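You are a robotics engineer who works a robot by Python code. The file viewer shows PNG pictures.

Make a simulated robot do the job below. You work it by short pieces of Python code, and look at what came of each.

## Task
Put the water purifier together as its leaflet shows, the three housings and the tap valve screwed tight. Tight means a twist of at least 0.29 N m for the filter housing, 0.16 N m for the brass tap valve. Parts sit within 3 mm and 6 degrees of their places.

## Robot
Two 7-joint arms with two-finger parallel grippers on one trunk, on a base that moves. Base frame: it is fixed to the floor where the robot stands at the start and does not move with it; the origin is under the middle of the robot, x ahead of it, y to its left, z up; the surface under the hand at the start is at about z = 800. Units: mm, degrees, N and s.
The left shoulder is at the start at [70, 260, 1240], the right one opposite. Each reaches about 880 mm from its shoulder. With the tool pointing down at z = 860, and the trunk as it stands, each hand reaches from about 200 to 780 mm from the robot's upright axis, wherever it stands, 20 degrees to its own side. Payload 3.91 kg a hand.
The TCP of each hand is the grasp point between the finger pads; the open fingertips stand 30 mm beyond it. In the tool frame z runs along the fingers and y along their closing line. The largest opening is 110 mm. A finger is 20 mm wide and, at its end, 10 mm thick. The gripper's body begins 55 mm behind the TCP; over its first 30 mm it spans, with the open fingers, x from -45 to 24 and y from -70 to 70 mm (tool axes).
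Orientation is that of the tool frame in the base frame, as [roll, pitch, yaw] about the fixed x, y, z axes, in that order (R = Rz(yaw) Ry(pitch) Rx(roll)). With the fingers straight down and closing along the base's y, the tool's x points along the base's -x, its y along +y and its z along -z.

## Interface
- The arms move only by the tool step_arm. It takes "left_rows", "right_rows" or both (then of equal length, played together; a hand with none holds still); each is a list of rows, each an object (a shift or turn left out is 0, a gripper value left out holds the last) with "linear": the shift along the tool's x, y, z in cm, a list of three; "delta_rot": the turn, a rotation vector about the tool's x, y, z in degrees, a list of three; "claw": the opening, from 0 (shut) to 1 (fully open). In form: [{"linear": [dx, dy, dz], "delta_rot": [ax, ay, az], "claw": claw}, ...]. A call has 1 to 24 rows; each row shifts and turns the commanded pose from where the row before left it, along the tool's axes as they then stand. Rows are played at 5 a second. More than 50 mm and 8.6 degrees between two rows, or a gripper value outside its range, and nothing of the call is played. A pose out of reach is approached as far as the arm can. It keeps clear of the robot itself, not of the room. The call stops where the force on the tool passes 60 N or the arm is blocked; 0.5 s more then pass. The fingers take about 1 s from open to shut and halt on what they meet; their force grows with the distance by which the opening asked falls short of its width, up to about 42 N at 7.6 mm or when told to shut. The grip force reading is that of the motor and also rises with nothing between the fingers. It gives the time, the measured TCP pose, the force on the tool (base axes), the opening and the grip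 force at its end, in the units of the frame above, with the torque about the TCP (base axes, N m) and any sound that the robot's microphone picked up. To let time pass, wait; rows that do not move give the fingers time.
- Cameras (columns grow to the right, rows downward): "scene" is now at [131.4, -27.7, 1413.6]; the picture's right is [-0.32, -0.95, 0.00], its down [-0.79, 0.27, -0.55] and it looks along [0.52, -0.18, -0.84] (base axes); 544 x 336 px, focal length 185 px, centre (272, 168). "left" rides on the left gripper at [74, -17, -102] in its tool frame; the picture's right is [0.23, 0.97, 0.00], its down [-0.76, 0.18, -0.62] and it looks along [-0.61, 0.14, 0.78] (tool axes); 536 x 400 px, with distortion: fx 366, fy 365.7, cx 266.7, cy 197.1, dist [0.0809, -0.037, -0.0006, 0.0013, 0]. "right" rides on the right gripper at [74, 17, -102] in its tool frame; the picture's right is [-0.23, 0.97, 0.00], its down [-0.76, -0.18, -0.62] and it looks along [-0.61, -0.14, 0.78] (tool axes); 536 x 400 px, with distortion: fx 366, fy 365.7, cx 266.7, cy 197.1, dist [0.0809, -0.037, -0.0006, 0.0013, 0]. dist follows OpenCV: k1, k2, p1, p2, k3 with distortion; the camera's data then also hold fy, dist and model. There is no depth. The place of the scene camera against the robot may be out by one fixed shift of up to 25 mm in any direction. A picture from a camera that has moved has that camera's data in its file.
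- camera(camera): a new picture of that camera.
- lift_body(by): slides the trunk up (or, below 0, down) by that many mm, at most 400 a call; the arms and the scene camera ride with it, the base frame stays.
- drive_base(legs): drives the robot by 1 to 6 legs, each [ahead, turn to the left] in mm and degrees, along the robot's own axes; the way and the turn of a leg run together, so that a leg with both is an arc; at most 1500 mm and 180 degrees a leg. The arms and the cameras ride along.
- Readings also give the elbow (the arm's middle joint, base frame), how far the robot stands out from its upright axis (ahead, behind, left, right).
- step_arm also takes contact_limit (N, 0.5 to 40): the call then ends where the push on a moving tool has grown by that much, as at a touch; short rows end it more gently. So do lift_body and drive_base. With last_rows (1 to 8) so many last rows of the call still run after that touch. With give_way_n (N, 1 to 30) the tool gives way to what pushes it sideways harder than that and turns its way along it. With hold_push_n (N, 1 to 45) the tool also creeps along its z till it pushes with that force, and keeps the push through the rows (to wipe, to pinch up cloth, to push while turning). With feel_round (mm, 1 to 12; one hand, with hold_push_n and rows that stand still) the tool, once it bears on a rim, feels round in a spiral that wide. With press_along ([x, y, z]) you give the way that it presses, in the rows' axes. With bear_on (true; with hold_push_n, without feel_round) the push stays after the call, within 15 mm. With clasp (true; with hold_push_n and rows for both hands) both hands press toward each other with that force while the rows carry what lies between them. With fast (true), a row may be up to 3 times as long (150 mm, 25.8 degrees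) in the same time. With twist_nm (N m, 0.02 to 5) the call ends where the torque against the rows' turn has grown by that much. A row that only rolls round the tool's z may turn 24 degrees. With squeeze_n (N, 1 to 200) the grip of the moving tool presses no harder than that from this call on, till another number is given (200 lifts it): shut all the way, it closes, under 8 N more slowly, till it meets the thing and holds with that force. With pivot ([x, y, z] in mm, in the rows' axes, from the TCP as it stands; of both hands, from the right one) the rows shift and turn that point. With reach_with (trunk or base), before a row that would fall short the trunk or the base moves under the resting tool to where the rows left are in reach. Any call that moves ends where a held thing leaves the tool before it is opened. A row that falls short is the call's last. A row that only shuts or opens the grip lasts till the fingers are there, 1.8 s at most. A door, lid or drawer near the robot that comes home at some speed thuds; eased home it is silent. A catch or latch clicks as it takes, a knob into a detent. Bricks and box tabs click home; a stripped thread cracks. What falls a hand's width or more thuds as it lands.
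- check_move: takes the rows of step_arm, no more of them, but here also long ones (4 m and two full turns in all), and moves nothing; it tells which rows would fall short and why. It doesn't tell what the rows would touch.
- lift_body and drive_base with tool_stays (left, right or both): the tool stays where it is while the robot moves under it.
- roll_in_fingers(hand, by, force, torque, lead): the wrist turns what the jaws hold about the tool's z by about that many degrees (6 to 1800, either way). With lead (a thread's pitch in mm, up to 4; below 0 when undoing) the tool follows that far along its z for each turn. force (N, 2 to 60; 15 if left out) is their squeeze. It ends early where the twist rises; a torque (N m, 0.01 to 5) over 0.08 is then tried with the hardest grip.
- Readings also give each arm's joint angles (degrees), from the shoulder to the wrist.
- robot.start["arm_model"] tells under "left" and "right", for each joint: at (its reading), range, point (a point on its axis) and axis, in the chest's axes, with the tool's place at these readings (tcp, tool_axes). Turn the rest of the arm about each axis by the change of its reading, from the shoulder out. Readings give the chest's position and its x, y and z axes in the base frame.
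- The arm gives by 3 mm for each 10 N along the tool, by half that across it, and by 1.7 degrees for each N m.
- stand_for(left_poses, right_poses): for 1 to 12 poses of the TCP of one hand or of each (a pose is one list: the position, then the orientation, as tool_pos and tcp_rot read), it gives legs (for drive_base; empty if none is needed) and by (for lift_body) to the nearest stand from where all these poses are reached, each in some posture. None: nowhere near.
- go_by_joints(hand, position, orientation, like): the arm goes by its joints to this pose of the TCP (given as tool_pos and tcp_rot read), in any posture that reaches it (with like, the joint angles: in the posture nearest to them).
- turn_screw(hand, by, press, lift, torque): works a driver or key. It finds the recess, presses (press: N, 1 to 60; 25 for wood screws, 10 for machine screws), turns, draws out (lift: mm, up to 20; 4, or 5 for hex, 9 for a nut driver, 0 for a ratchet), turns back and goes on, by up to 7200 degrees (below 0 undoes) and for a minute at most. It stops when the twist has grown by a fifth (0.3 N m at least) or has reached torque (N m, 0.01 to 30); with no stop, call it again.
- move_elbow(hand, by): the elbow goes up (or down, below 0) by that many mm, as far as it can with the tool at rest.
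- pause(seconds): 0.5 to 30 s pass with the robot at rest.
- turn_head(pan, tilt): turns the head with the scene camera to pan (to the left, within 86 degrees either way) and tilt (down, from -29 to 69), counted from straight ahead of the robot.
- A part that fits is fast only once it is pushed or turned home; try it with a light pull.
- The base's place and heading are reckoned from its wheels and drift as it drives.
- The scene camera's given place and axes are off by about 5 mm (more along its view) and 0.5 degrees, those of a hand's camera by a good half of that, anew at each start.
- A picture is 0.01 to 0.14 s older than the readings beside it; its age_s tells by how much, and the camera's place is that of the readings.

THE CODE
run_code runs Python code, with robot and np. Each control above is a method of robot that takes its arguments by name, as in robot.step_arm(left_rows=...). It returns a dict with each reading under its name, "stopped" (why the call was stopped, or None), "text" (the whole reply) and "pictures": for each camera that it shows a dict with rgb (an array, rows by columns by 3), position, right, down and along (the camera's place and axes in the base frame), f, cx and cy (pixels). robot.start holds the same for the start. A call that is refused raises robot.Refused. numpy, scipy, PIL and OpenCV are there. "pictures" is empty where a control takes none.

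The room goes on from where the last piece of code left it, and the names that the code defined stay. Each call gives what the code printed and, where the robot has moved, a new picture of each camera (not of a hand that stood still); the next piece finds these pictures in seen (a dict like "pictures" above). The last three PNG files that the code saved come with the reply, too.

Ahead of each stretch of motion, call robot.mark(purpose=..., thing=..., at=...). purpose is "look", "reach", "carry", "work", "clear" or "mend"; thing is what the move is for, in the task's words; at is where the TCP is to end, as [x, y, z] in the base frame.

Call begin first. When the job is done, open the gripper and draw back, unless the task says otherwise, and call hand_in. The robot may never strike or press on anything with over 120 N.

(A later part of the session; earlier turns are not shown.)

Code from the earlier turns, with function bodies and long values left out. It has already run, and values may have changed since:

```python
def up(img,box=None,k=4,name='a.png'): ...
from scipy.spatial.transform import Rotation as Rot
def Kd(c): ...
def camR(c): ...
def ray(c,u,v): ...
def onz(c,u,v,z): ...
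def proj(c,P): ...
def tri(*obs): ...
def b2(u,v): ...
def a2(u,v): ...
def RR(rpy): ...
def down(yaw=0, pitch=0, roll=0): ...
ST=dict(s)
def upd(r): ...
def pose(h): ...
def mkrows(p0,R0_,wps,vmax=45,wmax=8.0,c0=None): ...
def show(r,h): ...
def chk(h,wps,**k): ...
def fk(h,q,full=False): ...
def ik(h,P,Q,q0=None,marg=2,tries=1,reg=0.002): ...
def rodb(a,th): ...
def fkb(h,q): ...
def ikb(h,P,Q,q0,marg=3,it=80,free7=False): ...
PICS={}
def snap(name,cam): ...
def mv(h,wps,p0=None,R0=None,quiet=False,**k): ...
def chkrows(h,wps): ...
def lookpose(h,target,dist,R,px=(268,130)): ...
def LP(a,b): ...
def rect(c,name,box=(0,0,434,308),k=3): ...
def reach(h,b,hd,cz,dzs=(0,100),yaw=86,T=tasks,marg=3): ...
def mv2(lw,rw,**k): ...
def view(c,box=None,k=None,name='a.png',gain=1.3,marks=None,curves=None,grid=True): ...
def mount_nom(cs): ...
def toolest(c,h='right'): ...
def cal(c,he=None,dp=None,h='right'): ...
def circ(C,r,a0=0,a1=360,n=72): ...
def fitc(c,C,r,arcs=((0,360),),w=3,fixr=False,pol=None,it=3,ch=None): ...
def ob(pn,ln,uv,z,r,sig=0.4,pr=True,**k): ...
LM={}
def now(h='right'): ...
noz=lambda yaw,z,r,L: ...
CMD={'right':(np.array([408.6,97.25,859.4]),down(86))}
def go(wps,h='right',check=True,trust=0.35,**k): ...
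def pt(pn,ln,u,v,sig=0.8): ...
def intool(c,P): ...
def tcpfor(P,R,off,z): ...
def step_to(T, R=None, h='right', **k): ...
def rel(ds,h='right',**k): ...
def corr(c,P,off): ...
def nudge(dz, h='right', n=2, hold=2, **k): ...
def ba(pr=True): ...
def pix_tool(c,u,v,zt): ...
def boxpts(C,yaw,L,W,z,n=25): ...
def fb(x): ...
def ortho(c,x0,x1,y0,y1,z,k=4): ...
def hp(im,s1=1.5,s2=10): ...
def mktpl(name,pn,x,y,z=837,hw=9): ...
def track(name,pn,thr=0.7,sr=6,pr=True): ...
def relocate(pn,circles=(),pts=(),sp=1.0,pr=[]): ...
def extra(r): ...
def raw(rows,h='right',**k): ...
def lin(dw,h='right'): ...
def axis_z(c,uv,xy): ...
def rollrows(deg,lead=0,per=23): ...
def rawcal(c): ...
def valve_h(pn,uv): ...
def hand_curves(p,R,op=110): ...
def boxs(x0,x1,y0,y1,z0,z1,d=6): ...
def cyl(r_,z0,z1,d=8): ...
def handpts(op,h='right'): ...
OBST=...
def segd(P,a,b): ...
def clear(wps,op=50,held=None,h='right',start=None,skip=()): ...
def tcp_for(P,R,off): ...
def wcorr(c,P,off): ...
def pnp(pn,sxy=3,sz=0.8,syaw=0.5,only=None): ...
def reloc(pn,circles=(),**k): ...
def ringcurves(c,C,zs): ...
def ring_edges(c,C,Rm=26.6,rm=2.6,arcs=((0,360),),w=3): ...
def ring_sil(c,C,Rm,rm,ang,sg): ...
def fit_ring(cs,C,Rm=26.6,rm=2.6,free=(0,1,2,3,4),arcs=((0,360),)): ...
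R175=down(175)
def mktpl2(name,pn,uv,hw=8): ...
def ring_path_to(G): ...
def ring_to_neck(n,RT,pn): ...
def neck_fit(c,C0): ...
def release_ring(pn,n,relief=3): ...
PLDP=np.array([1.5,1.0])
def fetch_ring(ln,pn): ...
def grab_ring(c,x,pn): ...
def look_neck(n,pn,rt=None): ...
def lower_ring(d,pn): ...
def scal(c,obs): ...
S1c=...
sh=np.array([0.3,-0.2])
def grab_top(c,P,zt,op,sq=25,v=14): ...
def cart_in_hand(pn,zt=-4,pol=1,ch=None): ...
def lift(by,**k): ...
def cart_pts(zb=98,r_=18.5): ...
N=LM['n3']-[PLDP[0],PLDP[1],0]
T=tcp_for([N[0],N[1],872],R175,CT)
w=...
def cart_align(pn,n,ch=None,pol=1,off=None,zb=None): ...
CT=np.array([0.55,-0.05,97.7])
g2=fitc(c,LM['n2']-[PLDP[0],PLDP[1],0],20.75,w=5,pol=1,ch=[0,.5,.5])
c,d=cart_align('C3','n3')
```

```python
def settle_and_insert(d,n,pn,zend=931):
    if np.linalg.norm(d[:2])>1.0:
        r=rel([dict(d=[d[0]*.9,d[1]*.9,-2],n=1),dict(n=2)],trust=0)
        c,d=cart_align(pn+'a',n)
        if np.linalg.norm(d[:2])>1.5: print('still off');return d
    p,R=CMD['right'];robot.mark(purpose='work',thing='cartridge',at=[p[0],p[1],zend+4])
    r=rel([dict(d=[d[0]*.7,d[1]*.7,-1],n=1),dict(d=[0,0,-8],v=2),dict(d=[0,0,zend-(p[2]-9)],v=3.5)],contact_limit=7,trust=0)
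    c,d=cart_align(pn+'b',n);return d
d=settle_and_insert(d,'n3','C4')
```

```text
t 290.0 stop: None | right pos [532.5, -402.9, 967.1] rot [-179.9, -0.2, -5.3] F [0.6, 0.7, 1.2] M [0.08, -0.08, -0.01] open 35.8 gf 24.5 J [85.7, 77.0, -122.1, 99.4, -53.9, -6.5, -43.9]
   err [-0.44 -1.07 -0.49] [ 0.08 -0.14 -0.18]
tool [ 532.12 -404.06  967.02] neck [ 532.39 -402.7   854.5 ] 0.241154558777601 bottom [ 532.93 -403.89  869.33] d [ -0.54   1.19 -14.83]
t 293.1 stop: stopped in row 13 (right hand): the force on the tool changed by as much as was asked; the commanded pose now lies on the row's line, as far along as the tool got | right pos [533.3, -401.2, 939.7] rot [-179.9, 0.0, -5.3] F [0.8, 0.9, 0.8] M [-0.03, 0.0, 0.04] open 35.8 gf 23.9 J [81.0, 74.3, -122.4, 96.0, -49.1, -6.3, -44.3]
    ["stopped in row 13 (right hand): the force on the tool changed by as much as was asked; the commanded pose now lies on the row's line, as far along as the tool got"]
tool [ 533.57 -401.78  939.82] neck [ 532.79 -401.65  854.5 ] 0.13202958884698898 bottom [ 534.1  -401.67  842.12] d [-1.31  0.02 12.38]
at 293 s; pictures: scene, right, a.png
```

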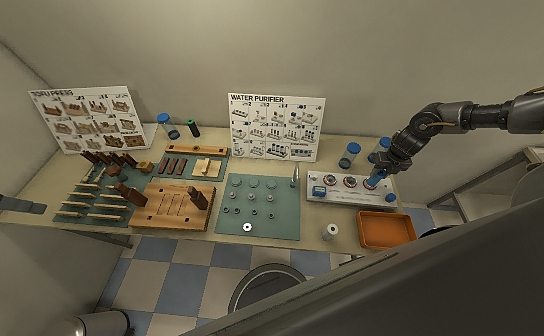

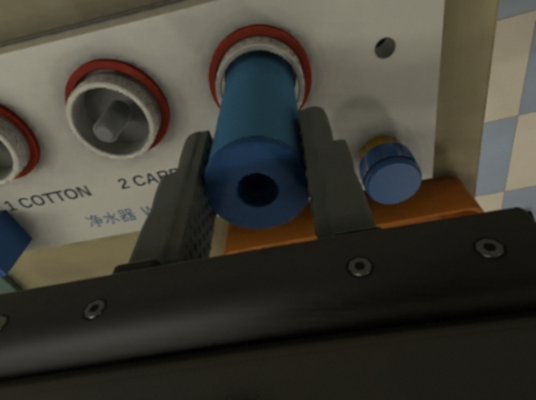

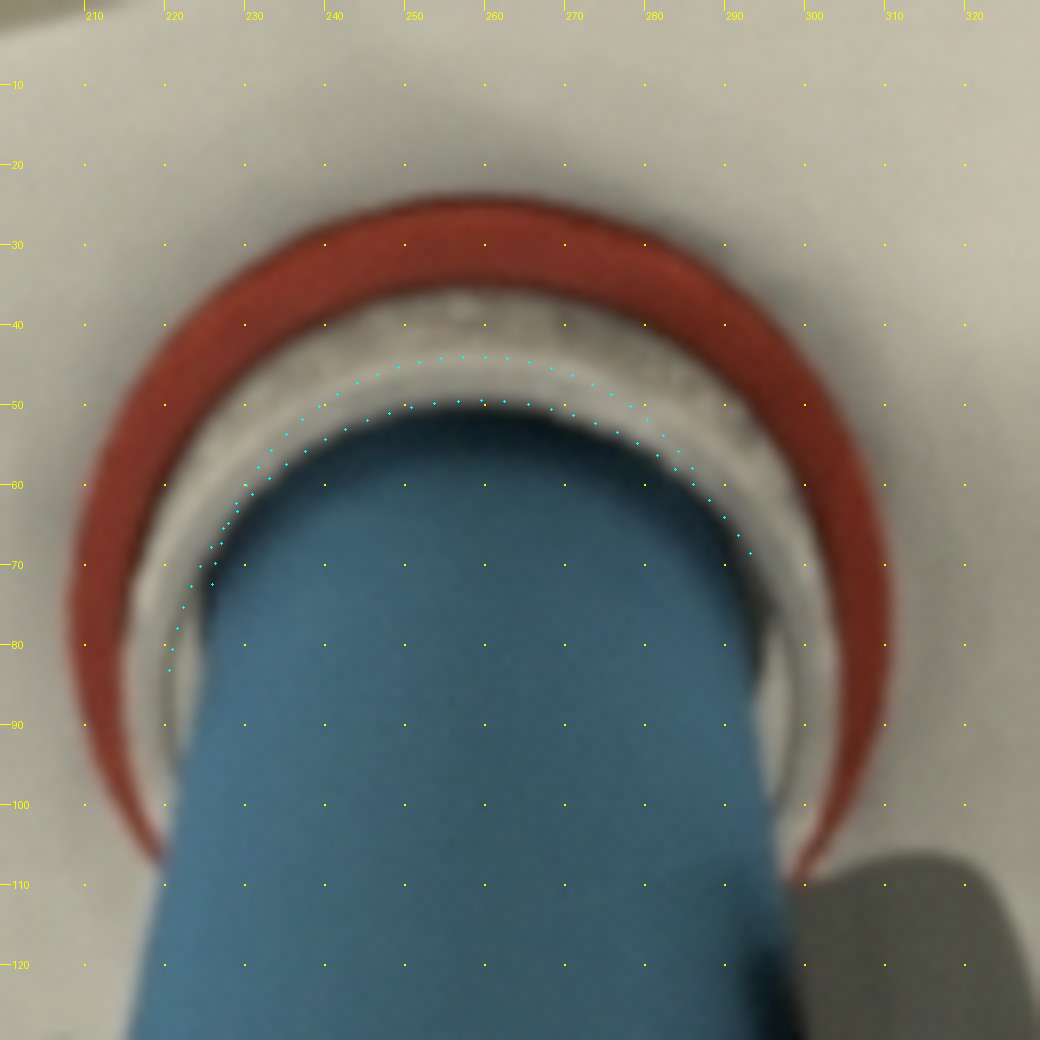

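```python
r=nudge(-4.5,n=3);print(now()[0])
c=cal(PICS['O3']);C=np.array([532.6,-402.4,0])
for z in (836,838,840,842,844): print(z,proj(c,[[C[0]+6.2,C[1],z],[C[0]-20.75,C[1]+2,z]])[:,1])
c=cal(PICS['O16']);C=np.array([548.97,-230.72,0])
for z in (836,838,840,842,844): print(z,proj(c,[[C[0]+6.2,C[1],z]])[:,1])
```

```text
t 294.2 stop: None | right pos [533.0, -401.1, 939.7] rot [180.0, -0.1, -5.3] F [-0.2, 0.3, 10.1] M [-0.07, 0.08, 0.01] open 35.8 gf 24.5 J [80.7, 74.2, -122.4, 95.7, -48.9, -6.3, -44.5]
[ 532.61 -402.22  939.14]
836 [108.18 157.33]
838 [110.11 159.49]
840 [112.08 161.69]
842 [114.08 163.92]
844 [116.13 166.2 ]
836 [90.26]
838 [91.91]
840 [93.6]
842 [95.31]
844 [97.06]
at 294 s; pictures: scene
```

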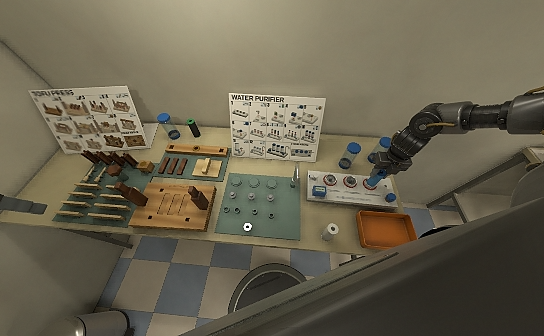

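```python
r=nudge(-3.3,n=2);print(now()[0])
c,gi,gb=cart_in_hand('C5',zt=-2.3,ch=[1,0,0])
```

```text
t 295.1 stop: None | right pos [533.0, -400.9, 939.7] rot [179.8, -0.1, -5.2] F [-0.9, -0.7, 18.3] M [-0.07, 0.13, 0.03] open 35.8 gf 24.7 J [80.6, 74.0, -122.3, 95.4, -48.9, -6.2, -44.5]
[ 532.59 -402.11  939.12]
top [-0.77  0.12 -2.3 ] 7.272371324863617 bottom [-1.66 -1.86 97.69] 0.4293464427889959
at 295 s; pictures: scene, a.png
```

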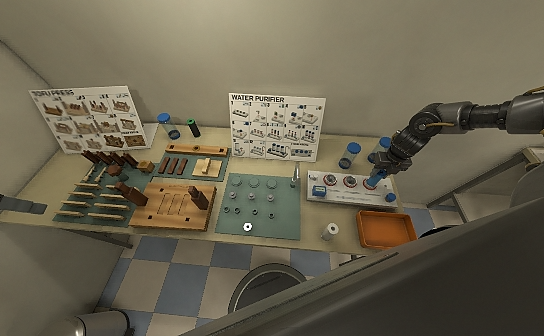

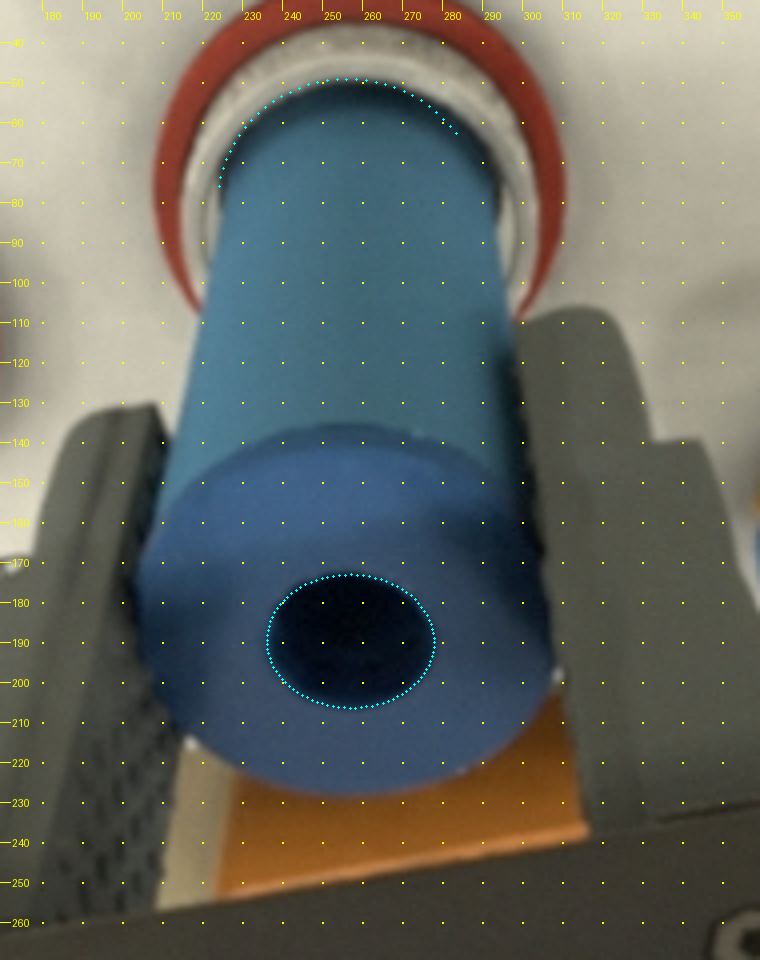

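```python
r=nudge(-3.6,n=2);print(now()[0])
r=nudge(12.0,n=3);print(now()[0])
```

```text
t 296.0 stop: None | right pos [533.0, -400.8, 939.5] rot [-180.0, -0.3, -5.3] F [0.7, -1.6, 25.6] M [-0.03, 0.1, 0.07] open 35.8 gf 24.8 J [80.4, 74.0, -122.3, 95.3, -48.7, -6.2, -44.6]
[ 532.77 -401.65  939.91]
t 297.2 stop: None | right pos [534.4, -401.0, 941.7] rot [-179.9, -0.1, -5.3] F [0.7, -0.3, -0.6] M [-0.03, -0.05, -0.03] open 35.8 gf 24.8 J [80.9, 74.5, -121.9, 96.2, -49.5, -6.4, -44.4]
[ 534.01 -401.38  941.66]
at 297 s; pictures: scene
```

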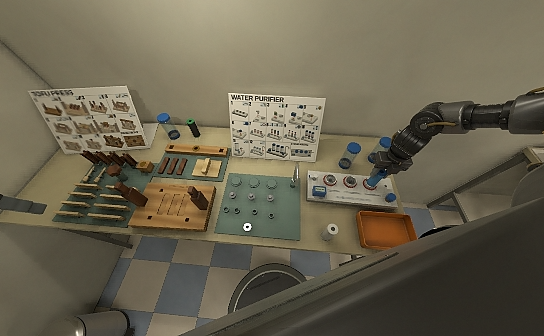

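```python
r=nudge(-3.0,n=2,hold=0)
robot.mark(purpose='clear',thing='blue membrane cartridge',at=[533,-402,995])
p,R=CMD['right']
r=go([dict(c=56,n=2),dict(p=p+[0,0,55],n=2),dict(n=1)],trust=0.3)
OBST['blue']=[((533,-402,840),(533,-402,928),19)]
c=cal(snap('C6','right'));gi=fitc(c,[533,-402,942],7.25,w=6,pol=1);g=fitc(c,[533,-402,854.5],20.75,w=6,pol=1,arcs=((-75,65),),fixr=True,ch=[0,.5,.5]);print(gi['C'],gi['r'],g['C'],axis_z(c,gi['uv'],g['C']))
for yaw in (175,130,100):
    w=[dict(p=[470,-300,1000]),dict(p=[345,-200,970],R=down(yaw)),dict(p=[319,-189,950]),dict(p=[319,-189,900]),dict(p=[319,-189,940]),dict(p=[400,-210,995]),dict(p=[549,-231,1000],R=R175)]
    print(yaw,end=' ');clear(w,56,skip=('white',));chkrows('right',w)
```

```text
t 297.7 stop: None | right pos [533.3, -402.3, 939.8] rot [-179.9, -0.1, -5.3] F [1.5, -0.4, 1.5] M [-0.06, -0.09, -0.01] open 35.8 gf 24.6 J [80.5, 74.4, -122.0, 96.0, -49.1, -6.5, -44.4]
t 299.6 stop: None | right pos [533.0, -402.9, 993.3] rot [-179.9, 0.0, -5.3] F [0.4, 0.2, 0.3] M [0.0, 0.02, -0.02] open 55.8 gf 0.0 J [87.6, 79.1, -118.1, 101.7, -60.1, -6.3, -43.4]
   err [-0.68 -1.43  0.26] [-0.01  0.02  0.04]
[ 532.32 -401.99  942.  ] 7.122506199935085 [ 532.57 -401.72  854.5 ] (np.float64(942.2846291893779), np.float64(0.33969131708528494))
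175 clear {'blue': (18, [518.0, -377.0, 994.0])}
18 every row is in reach
130 clear {'blue': (18, [518.0, -377.0, 994.0])}
22 every row is in reach
100 clear {'blue': (18, [518.0, -377.0, 994.0])}
7 every row is in reach
at 300 s; pictures: scene, right
```

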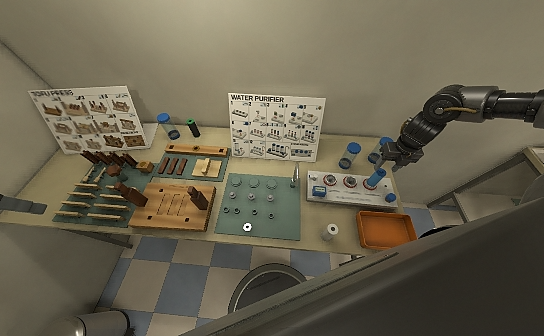

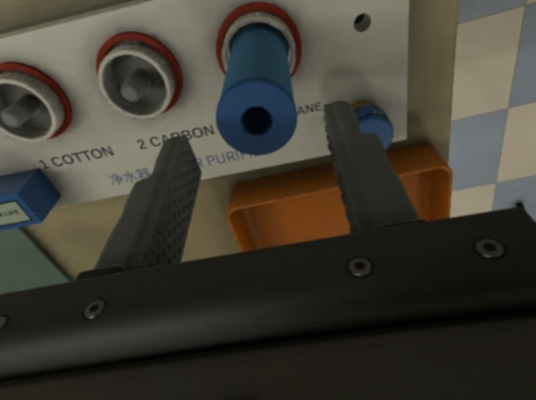

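```python
robot.mark(purpose='reach',thing='white cotton cartridge',at=[319,-189,900])
w=[dict(p=[470,-300,1000]),dict(p=[345,-200,970],c=60),dict(p=[319,-189,962],n=1),dict(p=[319,-189,948],R=R175,n=2),dict(n=2)]
r=go(w,trust=0.5);c=cal(snap('C7','right'))
gi=fitc(c,[319,-189,903],7.2,w=10,pol=1);gi=fitc(c,gi['C'],7.2,w=3,pol=1);g=fitc(c,gi['C'],18.3,w=4,pol=-1,arcs=((90,270),));print(g['C'],g['r'],gi['C'],gi['r'])
view(c,(160,10,370,200),curves=[g['pts'],gi['pts']])
```

```text
t 302.2 stop: None | right pos [317.8, -189.8, 948.3] rot [179.9, -0.2, -4.8] F [-0.3, 0.1, 0.0] M [-0.03, -0.01, -0.04] open 59.8 gf 0.0 J [70.2, 42.2, -126.4, 139.4, -65.1, -46.7, 26.5]
   err [-1.32 -1.29  0.48] [-0.12 -0.23  0.29]
[ 319.19 -188.92  903.  ] 18.4536778458349 [ 319.62 -188.93  903.  ] 6.956743893395215
at 302 s; pictures: scene, right, a.png
```

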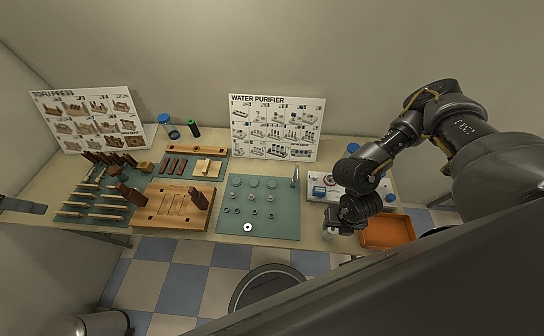

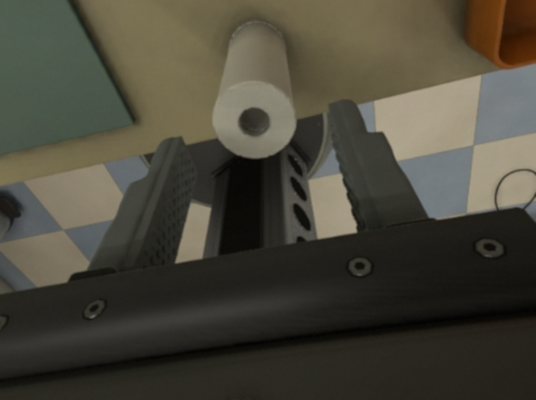

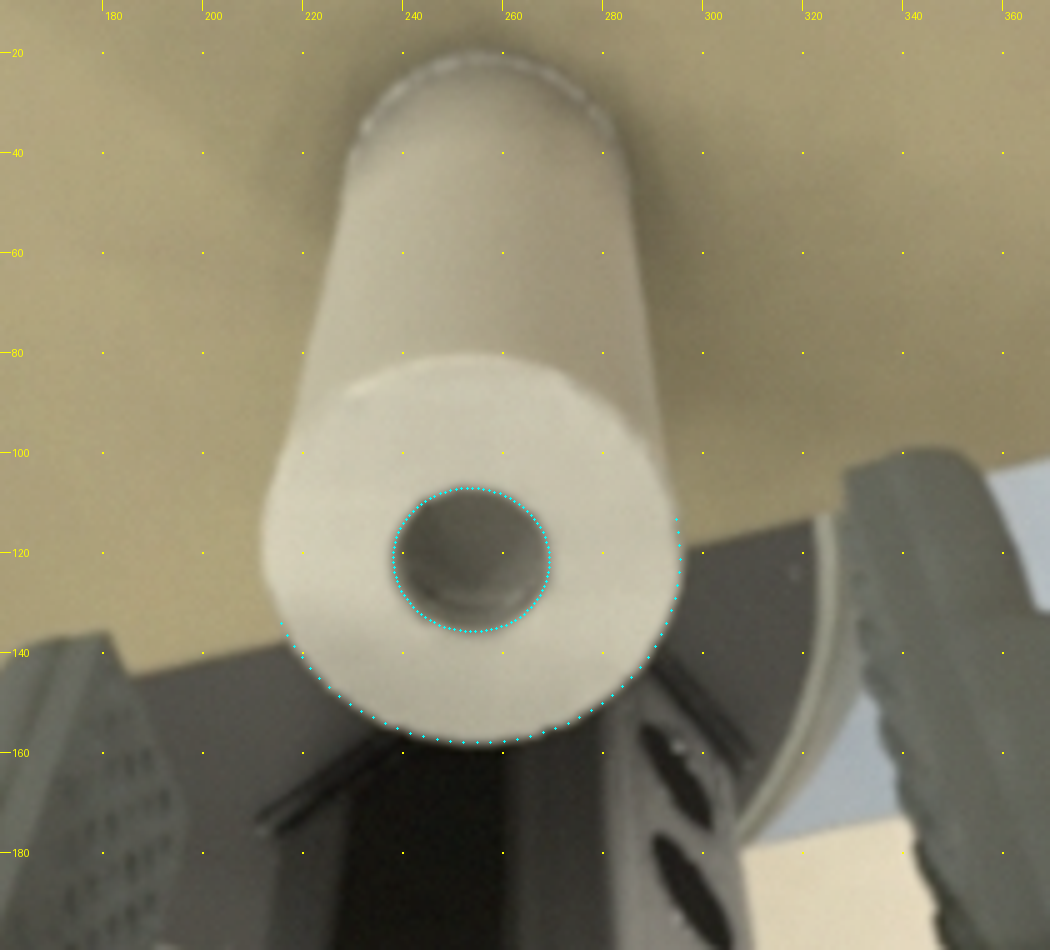

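```python
print('column foot',[onz(c,*uv,200) for uv in[(213,177),(309,175)]])
r=grab_top(c,gi['C'],-3.5,52)
if r:
    c,gi,gb=cart_in_hand('C8',zt=-3.5,pol=-1)
    del OBST['white']
    CT=np.array([intool(c,gi['C'])[0],0,c['T'][0][2]-802]);print(CT)
    N=LM['n1']-[PLDP[0],PLDP[1],0];T=tcp_for([N[0],N[1],872],R175,CT)
    robot.mark(purpose='carry',thing='white cotton cartridge',at=[T[0],T[1],939])
    p,R=CMD['right']
    w=[dict(p=p+[0,0,22],v=12),dict(p=[365,-205,975]),dict(p=[420,-228,1000]),dict(p=T+[-18,0,32]),dict(p=T+[0,0,22],n=1),dict(p=T,R=R175,n=3),dict(n=3)]
    if clear(w,37,held=cart_pts())>10:
        r=go(w,trust=0.5)
        if r: c,gi,gb=cart_in_hand('C9',zt=-3.5,pol=-1)
```

```text
column foot [array([-132.7 ,  107.81,  200.  ]), array([-210.86, -152.35,  200.  ])]
move [  1.94   1.16 -48.98]
t 304.5 stop: None | right pos [320.2, -187.4, 899.9] rot [-179.9, 0.0, -4.8] F [0.0, 0.3, 1.7] M [0.0, 0.01, -0.01] open 37.3 gf 24.3 J [62.0, 44.6, -123.0, 129.7, -56.6, -47.9, 11.4]
   err [-0.64  0.06  0.75] [0.1  0.11 0.1 ]
top [ 0.44  0.25 -3.5 ] 7.27964235050471 bottom [ 0.62  0.12 96.5 ] 0.13016057749869103
[ 0.44  0.   98.01]
clear {}
t 307.8 stop: None | right pos [549.0, -230.1, 969.0] rot [-179.9, 0.0, -4.8] F [-0.9, -0.3, -0.4] M [-0.02, -0.05, -0.04] open 37.3 gf 24.2 J [84.2, 55.7, -117.7, 104.8, -59.0, -11.1, -18.0]
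   err [ 0.41  0.69 -1.12] [ 0.04 -0.03  0.25]
top [ 0.91  0.27 -3.5 ] 6.795622362038023 bottom [ 1.38  0.57 96.5 ] 0.1457061964924859
at 308 s; pictures: scene, right, a.png
```

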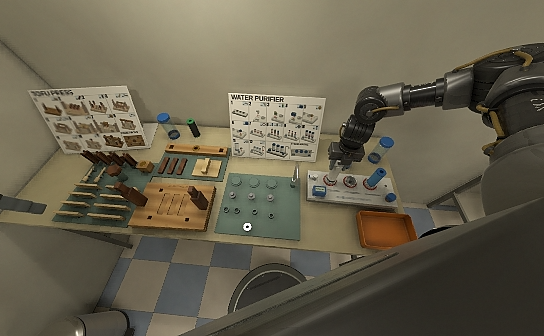

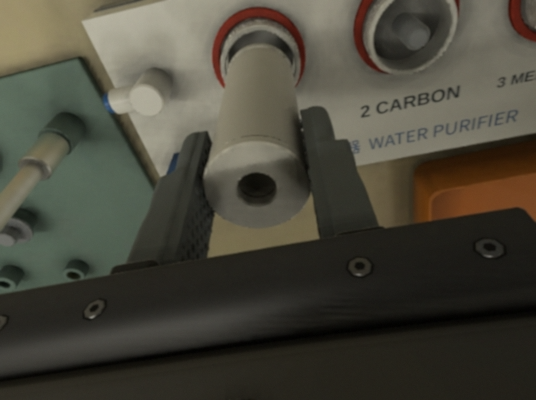

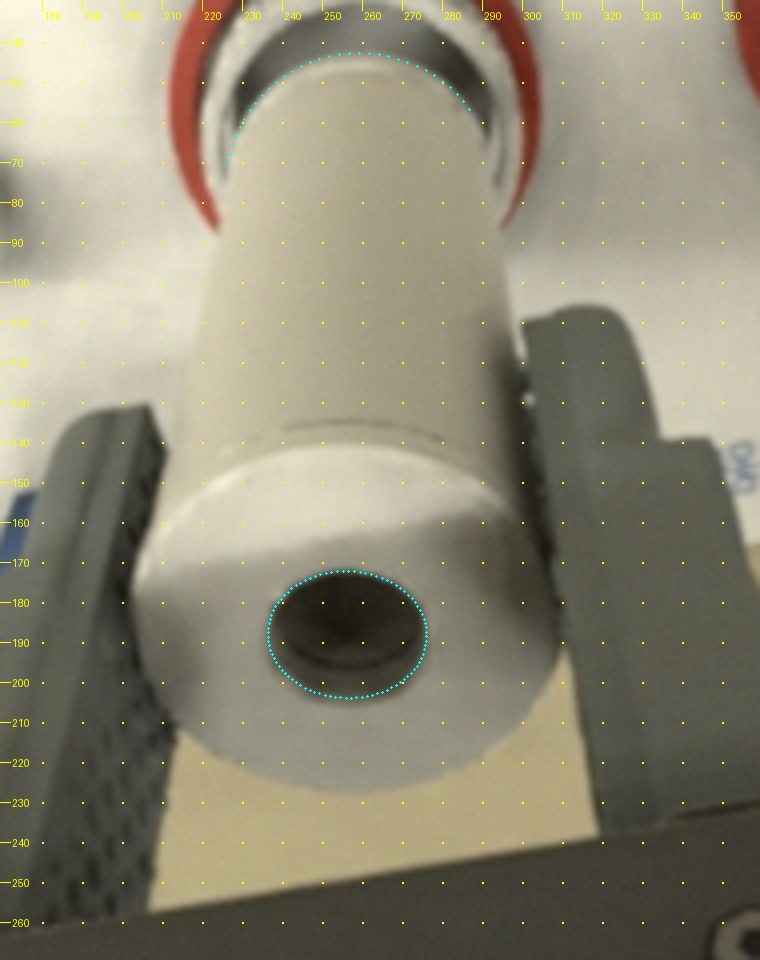

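```python
CT=np.array([0.6,0.2,98])
c,d=cart_align('C9','n1')
d=settle_and_insert(d,'n1','C10',zend=934)
```

```text
tool [ 548.66 -230.13  968.89] neck [ 549.23 -230.36  854.5 ] 0.27608074662121335 bottom [ 549.29 -230.3   870.89] d [ -0.07  -0.06 -16.39]
t 311.0 stop: stopped in row 13 (right hand): the force on the tool changed by as much as was asked; the commanded pose now lies on the row's line, as far along as the tool got | right pos [547.5, -231.0, 940.1] rot [179.8, -0.5, -4.7] F [2.1, 0.2, 0.1] M [0.02, -0.11, 0.0] open 37.3 gf 23.9 J [80.0, 54.4, -117.8, 101.8, -55.4, -13.1, -20.0]
    ["stopped in row 13 (right hand): the force on the tool changed by as much as was asked; the commanded pose now lies on the row's line, as far along as the tool got"]
tool [ 547.24 -231.36  939.97] neck [ 548.52 -231.64  854.5 ] 0.12312052788849724 bottom [ 548.64 -231.89  841.98] d [-0.11  0.25 12.52]
at 311 s; pictures: scene, right, a.png
```

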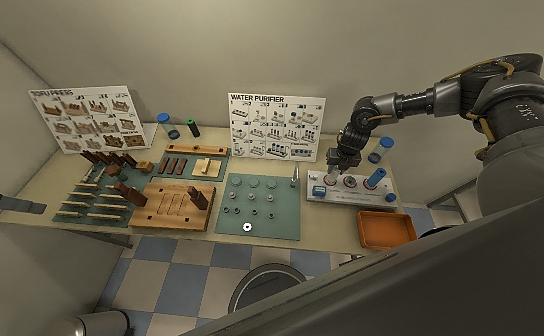

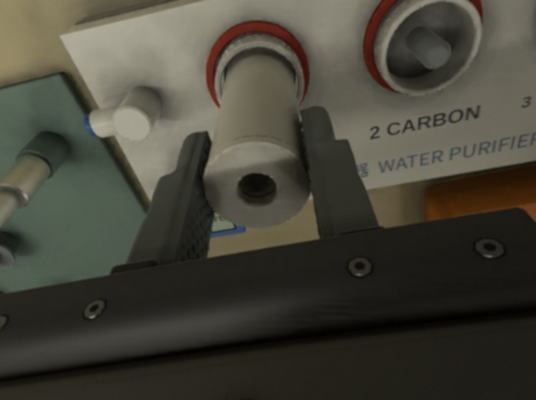

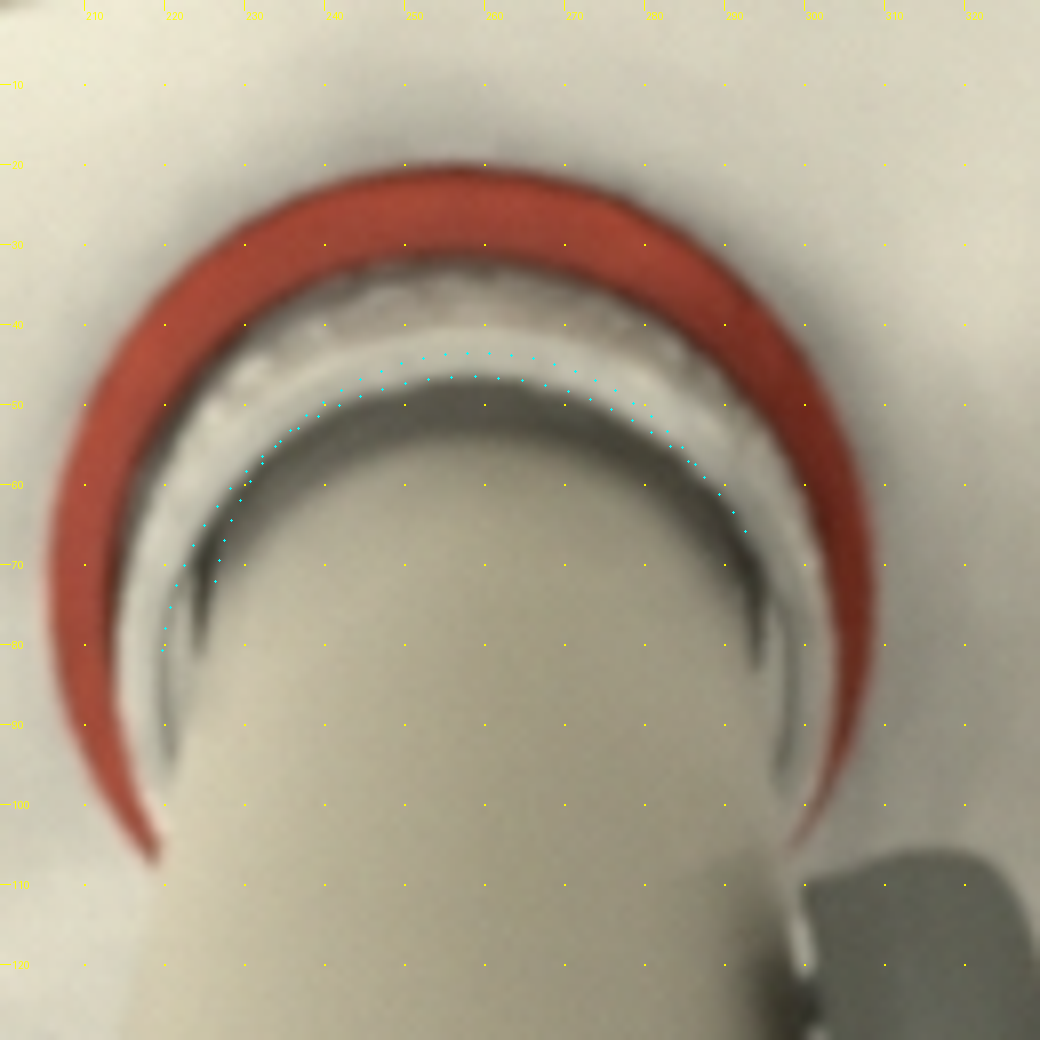

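```python
robot.mark(purpose='clear',thing='white cotton cartridge',at=[548,-231,1000])
p,R=CMD['right']
r=go([dict(c=58,n=2),dict(p=p+[0,0,55],n=2),dict(n=1)],trust=0.3)
OBST['white']=[((549,-231,840),(549,-231,928),19)]
c=cal(snap('C11','right'));gi=fitc(c,[549,-231,942],7.1,w=6,pol=1);g=fitc(c,[549,-231,854.5],20.75,w=6,pol=1,arcs=((-75,65),),fixr=True,ch=[0,.5,.5]);print(gi['C'],gi['r'],g['C'],axis_z(c,gi['uv'],g['C']))
c=cal(PICS['C7']);view(c,(130,110,400,280),gain=2.5)
hd=np.radians(20.6);Rb=Rot.from_euler('z',hd)
for uv in [(217,190),(206,252),(229,190),(221,250),(263,190),(262,245),(281,190),(285,243),(307,180),(316,238)]:
    o,rr=ray(c,*uv);o=Rb.inv().apply(o-[3,-3,0]);rr=Rb.inv().apply(rr)
    print(uv,[ (o+rr*(y-o[1])/rr[1])[[0,2]].round() for y in(-80,0,80)])
print(ST['stands out'])
```

```text
t 312.6 stop: None | right pos [547.6, -232.5, 996.4] rot [-180.0, -0.1, -4.8] F [0.8, 0.4, -0.6] M [-0.02, -0.03, -0.03] open 58.3 gf 0.0 J [86.7, 57.4, -115.5, 108.0, -63.4, -10.2, -16.3]
   err [-0.13 -1.07  0.91] [ 0.11  0.38 -0.05]
[ 548.97 -231.82  942.  ] 6.897615353338434 [ 548.59 -231.71  854.5 ] (np.float64(941.1647595436629), np.float64(0.038236376360191233))
(217, 190) [array([ 78., 625.]), array([ 13., 491.]), array([-52., 358.])]
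(206, 252) [array([ 79., 748.]), array([ 14., 653.]), array([-51., 558.])]
(229, 190) [array([ 55., 601.]), array([-17., 460.]), array([-90., 319.])]
(221, 250) [array([ 56., 728.]), array([-17., 627.]), array([-89., 525.])]
(263, 190) [array([-28., 515.]), array([-127.,  347.]), array([-225.,  179.])]
(262, 245) [array([-26., 657.]), array([-124.,  533.]), array([-222.,  409.])]
(281, 190) [array([-87., 455.]), array([-203.,  268.]), array([-320.,   81.])]
(285, 243) [array([-89., 604.]), array([-206.,  464.]), array([-324.,  324.])]
(307, 180) [array([-206.,  289.]), array([-360.,   50.]), array([-514., -189.])]
(316, 238) [array([-205.,  500.]), array([-359.,  327.]), array([-513.,  154.])]
[518.0, 284.0, 674.0, 643.0]
at 313 s; pictures: scene, right, a.png
```

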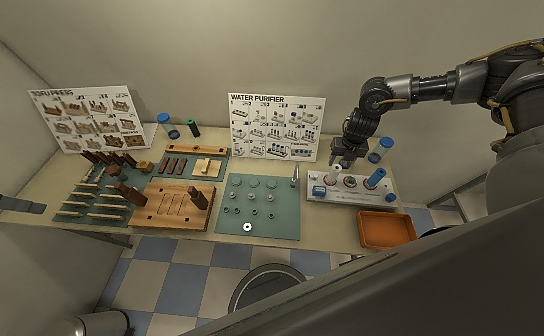

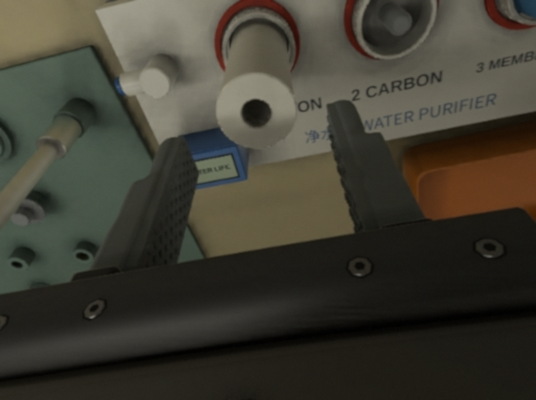

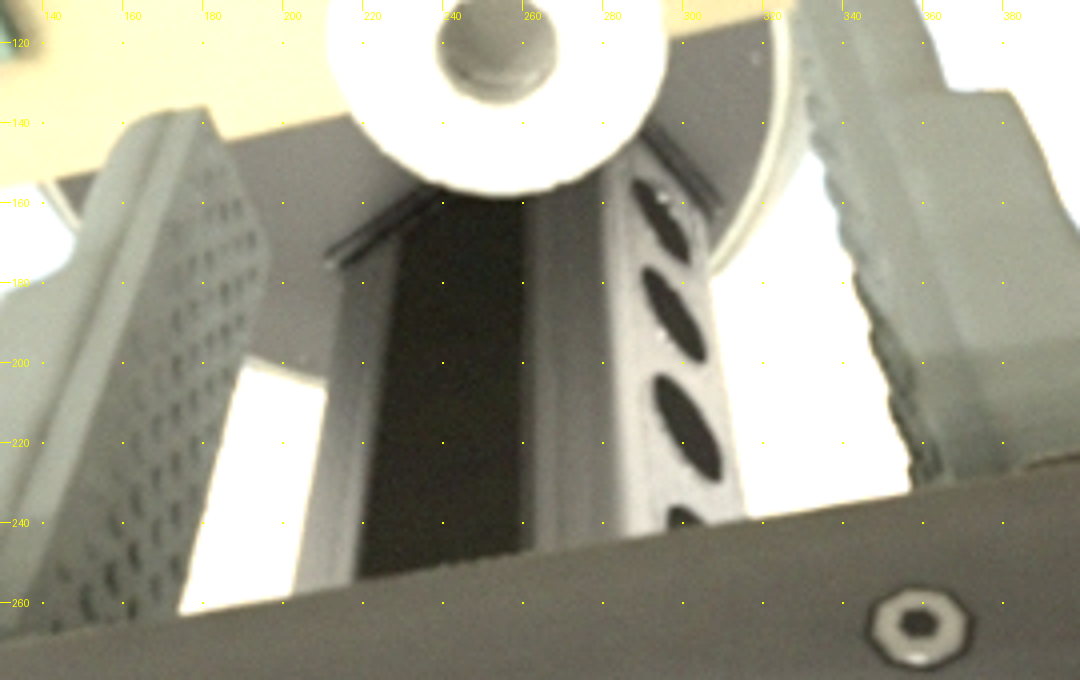

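```python
c=cal(PICS['C7']);view(c,(0,120,140,300),gain=1.6,name='a.png');print(onz(c,5,205,0),onz(c,5,205,300),onz(c,0,280,0),onz(c,100,265,0),onz(c,60,170,0))
c=cal(PICS['C8']);view(c,(0,0,536,300),gain=1.6,name='b.png',k=2)
c=cal(PICS['M4']);view(c,(420,60,536,230),gain=1.6,name='c.png');print(onz(c,505,155,0),onz(c,505,155,400))
def stand(th,D): 
    a=np.radians(20.6+th/2);return np.array([3+D*np.cos(a),-3+D*np.sin(a)]),20.6+th
for th,D in [(50,200),(56,220),(60,250)]:
    b,hd=stand(th,D)
    for nm,P in [('black',(846,447,900)),('h3',(840,573,935))]:
        out=[]
        for yaw in (130,175,220):
            n,e,q=reach('right',b,hd,1400,dzs=(0,60,170),yaw=yaw,T={nm:P},marg=5);out.append((yaw,e.round().tolist(),q[0].round().tolist()))
        print(th,D,b,nm,out[1],out[0][1],out[2][1])
```

```text
[-139.32  939.79    0.  ] [ 11.33 610.12 300.  ] [-471.81 1253.34    0.  ] [-525.21  808.94    0.  ] [-69.94 661.28   0.  ]
[-133.75  928.68    0.  ] [ 72.61 598.95 400.  ]
50 200 [142.93 139.89] black (175, [0.0, 0.0, 0.0], [79.0, 44.0, -138.0, 56.0, -37.0, 21.0, 11.0]) [0.0, 0.0, 0.0] [0.0, 0.0, 0.0]
50 200 [142.93 139.89] h3 (175, [9.0, 0.0, 0.0], [74.0, 24.0, -142.0, 19.0, -42.0, 43.0, 9.0]) [9.0, 0.0, 0.0] [9.0, 0.0, 0.0]
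56 220 [148.49 162.02] black (175, [0.0, 0.0, 0.0], [80.0, 58.0, -136.0, 68.0, -37.0, 13.0, 10.0]) [0.0, 0.0, 0.0] [0.0, 0.0, 0.0]
56 220 [148.49 162.02] h3 (175, [0.0, 0.0, 0.0], [81.0, 40.0, -140.0, 45.0, -40.0, 30.0, 13.0]) [0.0, 0.0, 0.0] [0.0, 0.0, 0.0]
60 250 [161.68 190.18] black (175, [0.0, 0.0, 0.0], [80.0, 69.0, -135.0, 78.0, -36.0, 6.0, 9.0]) [0.0, 0.0, 0.0] [0.0, 0.0, 0.0]
60 250 [161.68 190.18] h3 (175, [0.0, 0.0, 0.0], [84.0, 54.0, -136.0, 62.0, -42.0, 18.0, 14.0]) [0.0, 0.0, 0.0] [0.0, 0.0, 0.0]
at 313 s; pictures: a.png, b.png, c.png
```

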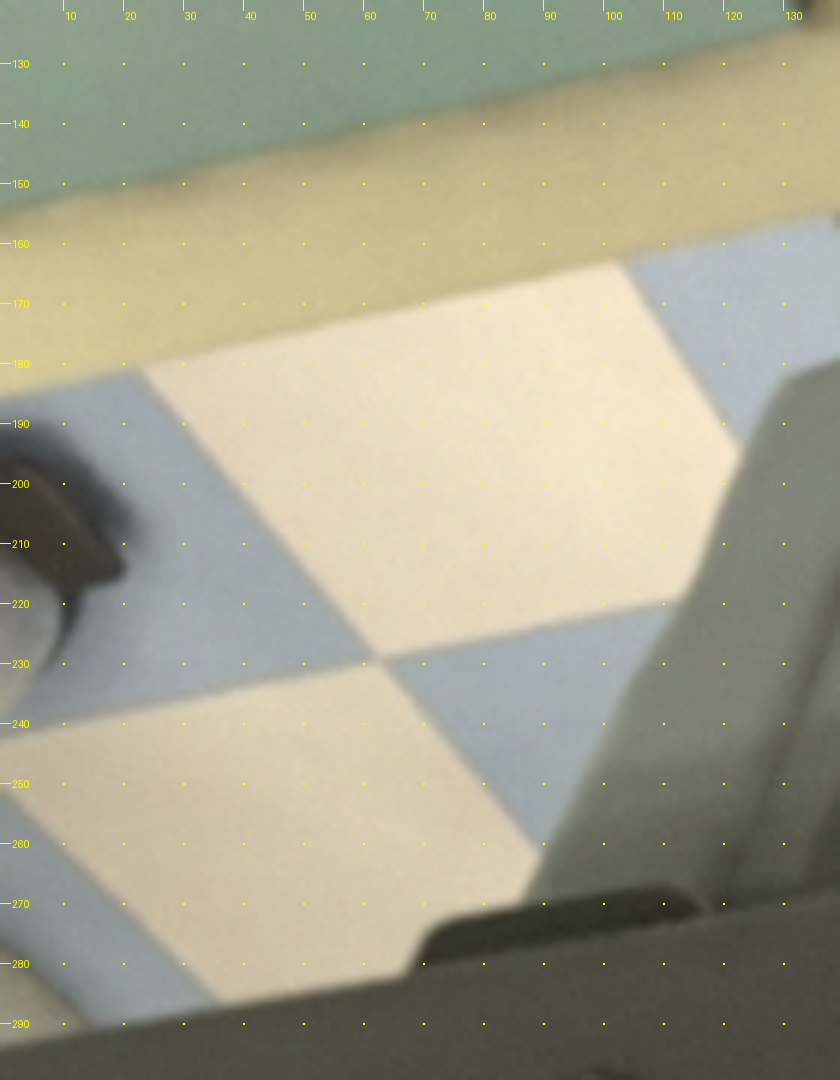

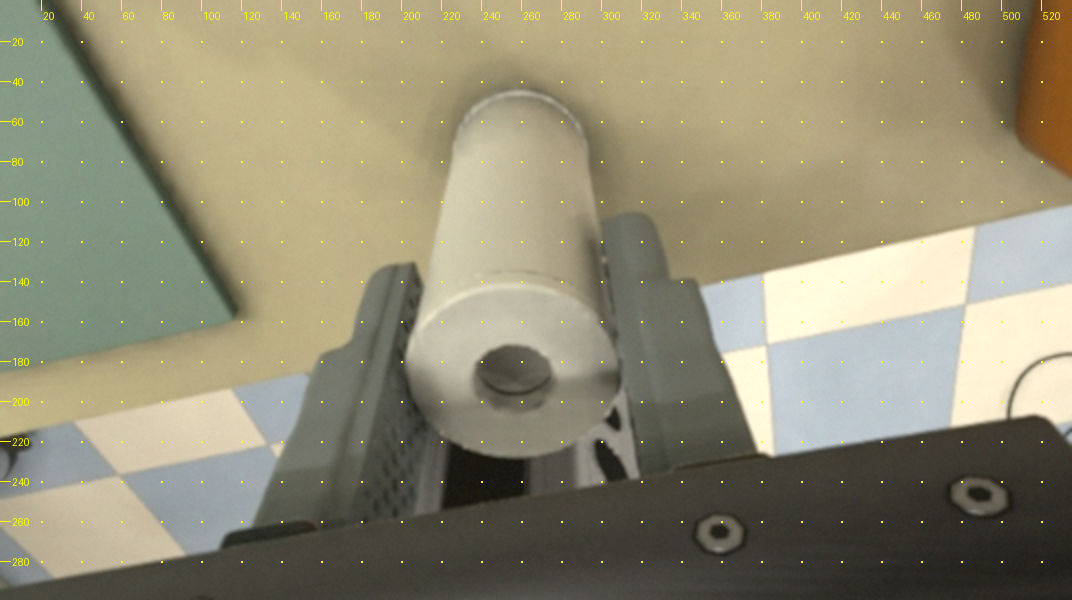

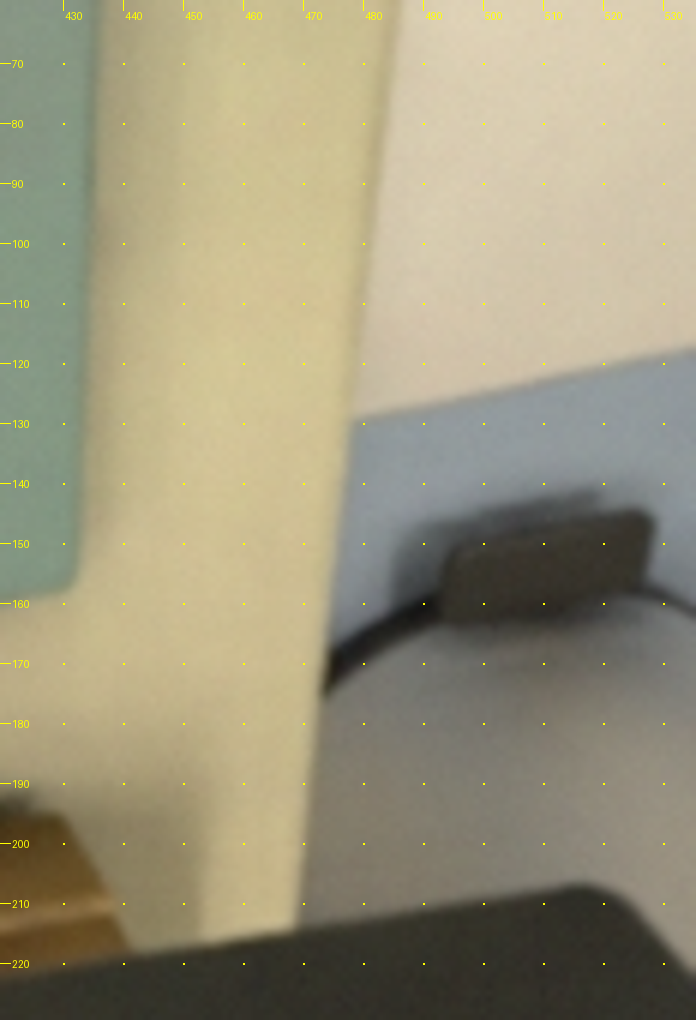

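```python
print([onz(S1c,*(np.array(uv)+sh),802) for uv in[(152,110),(170,111.5),(200,113.5),(224,115),(330,121.5),(388,124.5)]])
print('tofu leaflet corner',onz(S1c,139.5,135.5,802),onz(S1c,149.5,109.5,802),axis_z(S1c,(113,65),[850,665]))
b=onz(S1c,194,196,838);print('post',b,axis_z(S1c,(180,174),b))
```

```text
[array([931.67, 676.4 , 802.  ]), array([921.15, 575.71, 802.  ]), array([907.82, 411.91, 802.  ]), array([898.1, 283.2, 802. ]), array([ 857.68, -264.16,  802.  ]), array([ 840.5 , -551.28,  802.  ])]
tofu leaflet corner [746.4  669.62 802.  ] [933.85 692.4  802.  ] (np.float64(1077.8778666709413), np.float64(16.290356338493794))
post [419.55 311.   838.  ] (np.float64(982.7334822783855), np.float64(10.415816308350534))
at 313 s; pictures: none, as the robot has not moved
```

```python
OBST['black']=[((846,447,800),(846,447,890),19)];OBST['h3']=[((840,573,800),(840,573,908),32)]
OBST['post']=[((422,316,830),(422,316,975),28)]
OBST['wall']=[((910+0.085*(y-447)+30,y,800),(910+0.085*(y-447)+30,y,1400),30) for y in range(250,720,15)]
OBST['tleaf']=[((746,670+d,802),(880,680+d,1080),8) for d in (0,20,40)]
robot.mark(purpose='reach',thing='black carbon cartridge',at=[846,447,900])
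r=go([dict(p=[545,-215,1095],R=down(200))],trust=0)
def drive(legs):
    r=upd(robot.drive_base(legs=legs));show(r,'right');print(r['robot x, y, heading'],r['chest position']);extra(r);CMD['right']=now();return r
if r: r=drive([[212.8,54]])
```

```text
t 313.9 stop: None | right pos [550.4, -216.8, 1095.9] rot [-179.5, 0.3, 19.8] F [-0.1, 0.5, 0.6] M [0.02, 0.03, -0.01] open 58.3 gf 0.1 J [101.9, 57.9, -114.6, 115.9, -74.0, -0.1, -32.9]
   err [ 4.24 -2.31  0.89] [ 0.34  0.47 -0.16]
t 317.2 stop: None | right pos [626.3, 470.4, 1095.1] rot [-179.5, 0.5, 74.7] F [0.0, 0.1, 0.4] M [0.06, 0.04, -0.03] open 58.3 gf 0.1 J [101.8, 57.8, -114.5, 115.7, -74.1, 0.1, -33.0]
[135.9, 143.6, 75.3] [132.9, 144.4, 1392.7]
    []
at 317 s; pictures: scene, right, left
```

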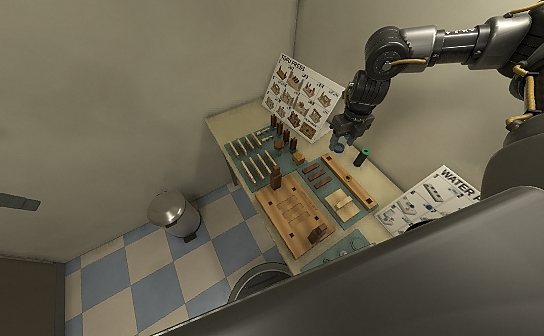

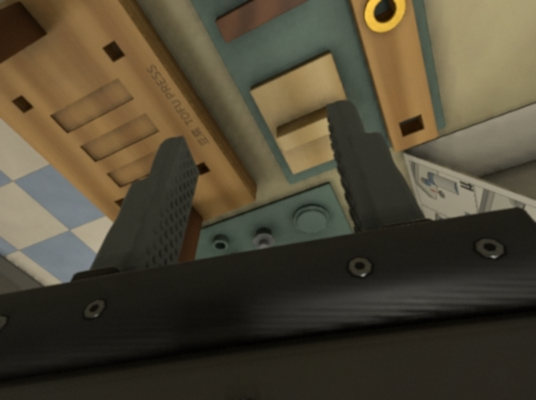

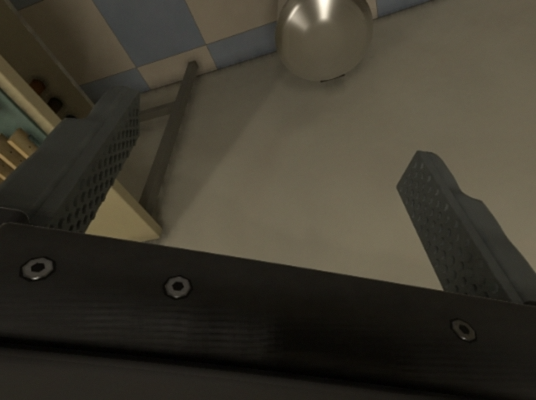

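```python
c=cal(snap('D1','right'));print(onz(c,310,218.5,816.4)-[555,194,0],onz(c,263,242,836)-[480.5,199.8,0],onz(c,220,245,816)-[416,218.4,0])
RD=down(340,12)
w=[dict(p=[720,460,1050],R=down(300,6)),dict(p=[800,448,985],R=RD),dict(n=2)]
if clear(w,58)>20:
    r=go(w,trust=0.6);c=cal(snap('D2','right'));view(c,(100,0,460,260),gain=1.5)
```

```text
[ -0.72   7.07 816.4 ] [  2.84   9.07 836.  ] [ -2.51  -2.4  816.  ]
clear {}
t 320.4 stop: None | right pos [800.5, 447.8, 986.7] rot [179.8, 11.7, 159.9] F [-0.7, -0.4, 0.1] M [0.0, -0.03, 0.01] open 58.3 gf 0.1 J [89.4, 60.0, -122.7, 85.3, -62.8, -7.9, -148.3]
   err [ 0.24 -0.62  1.69] [ 0.25  0.15 -0.02]
at 320 s; pictures: scene, right, a.png
```

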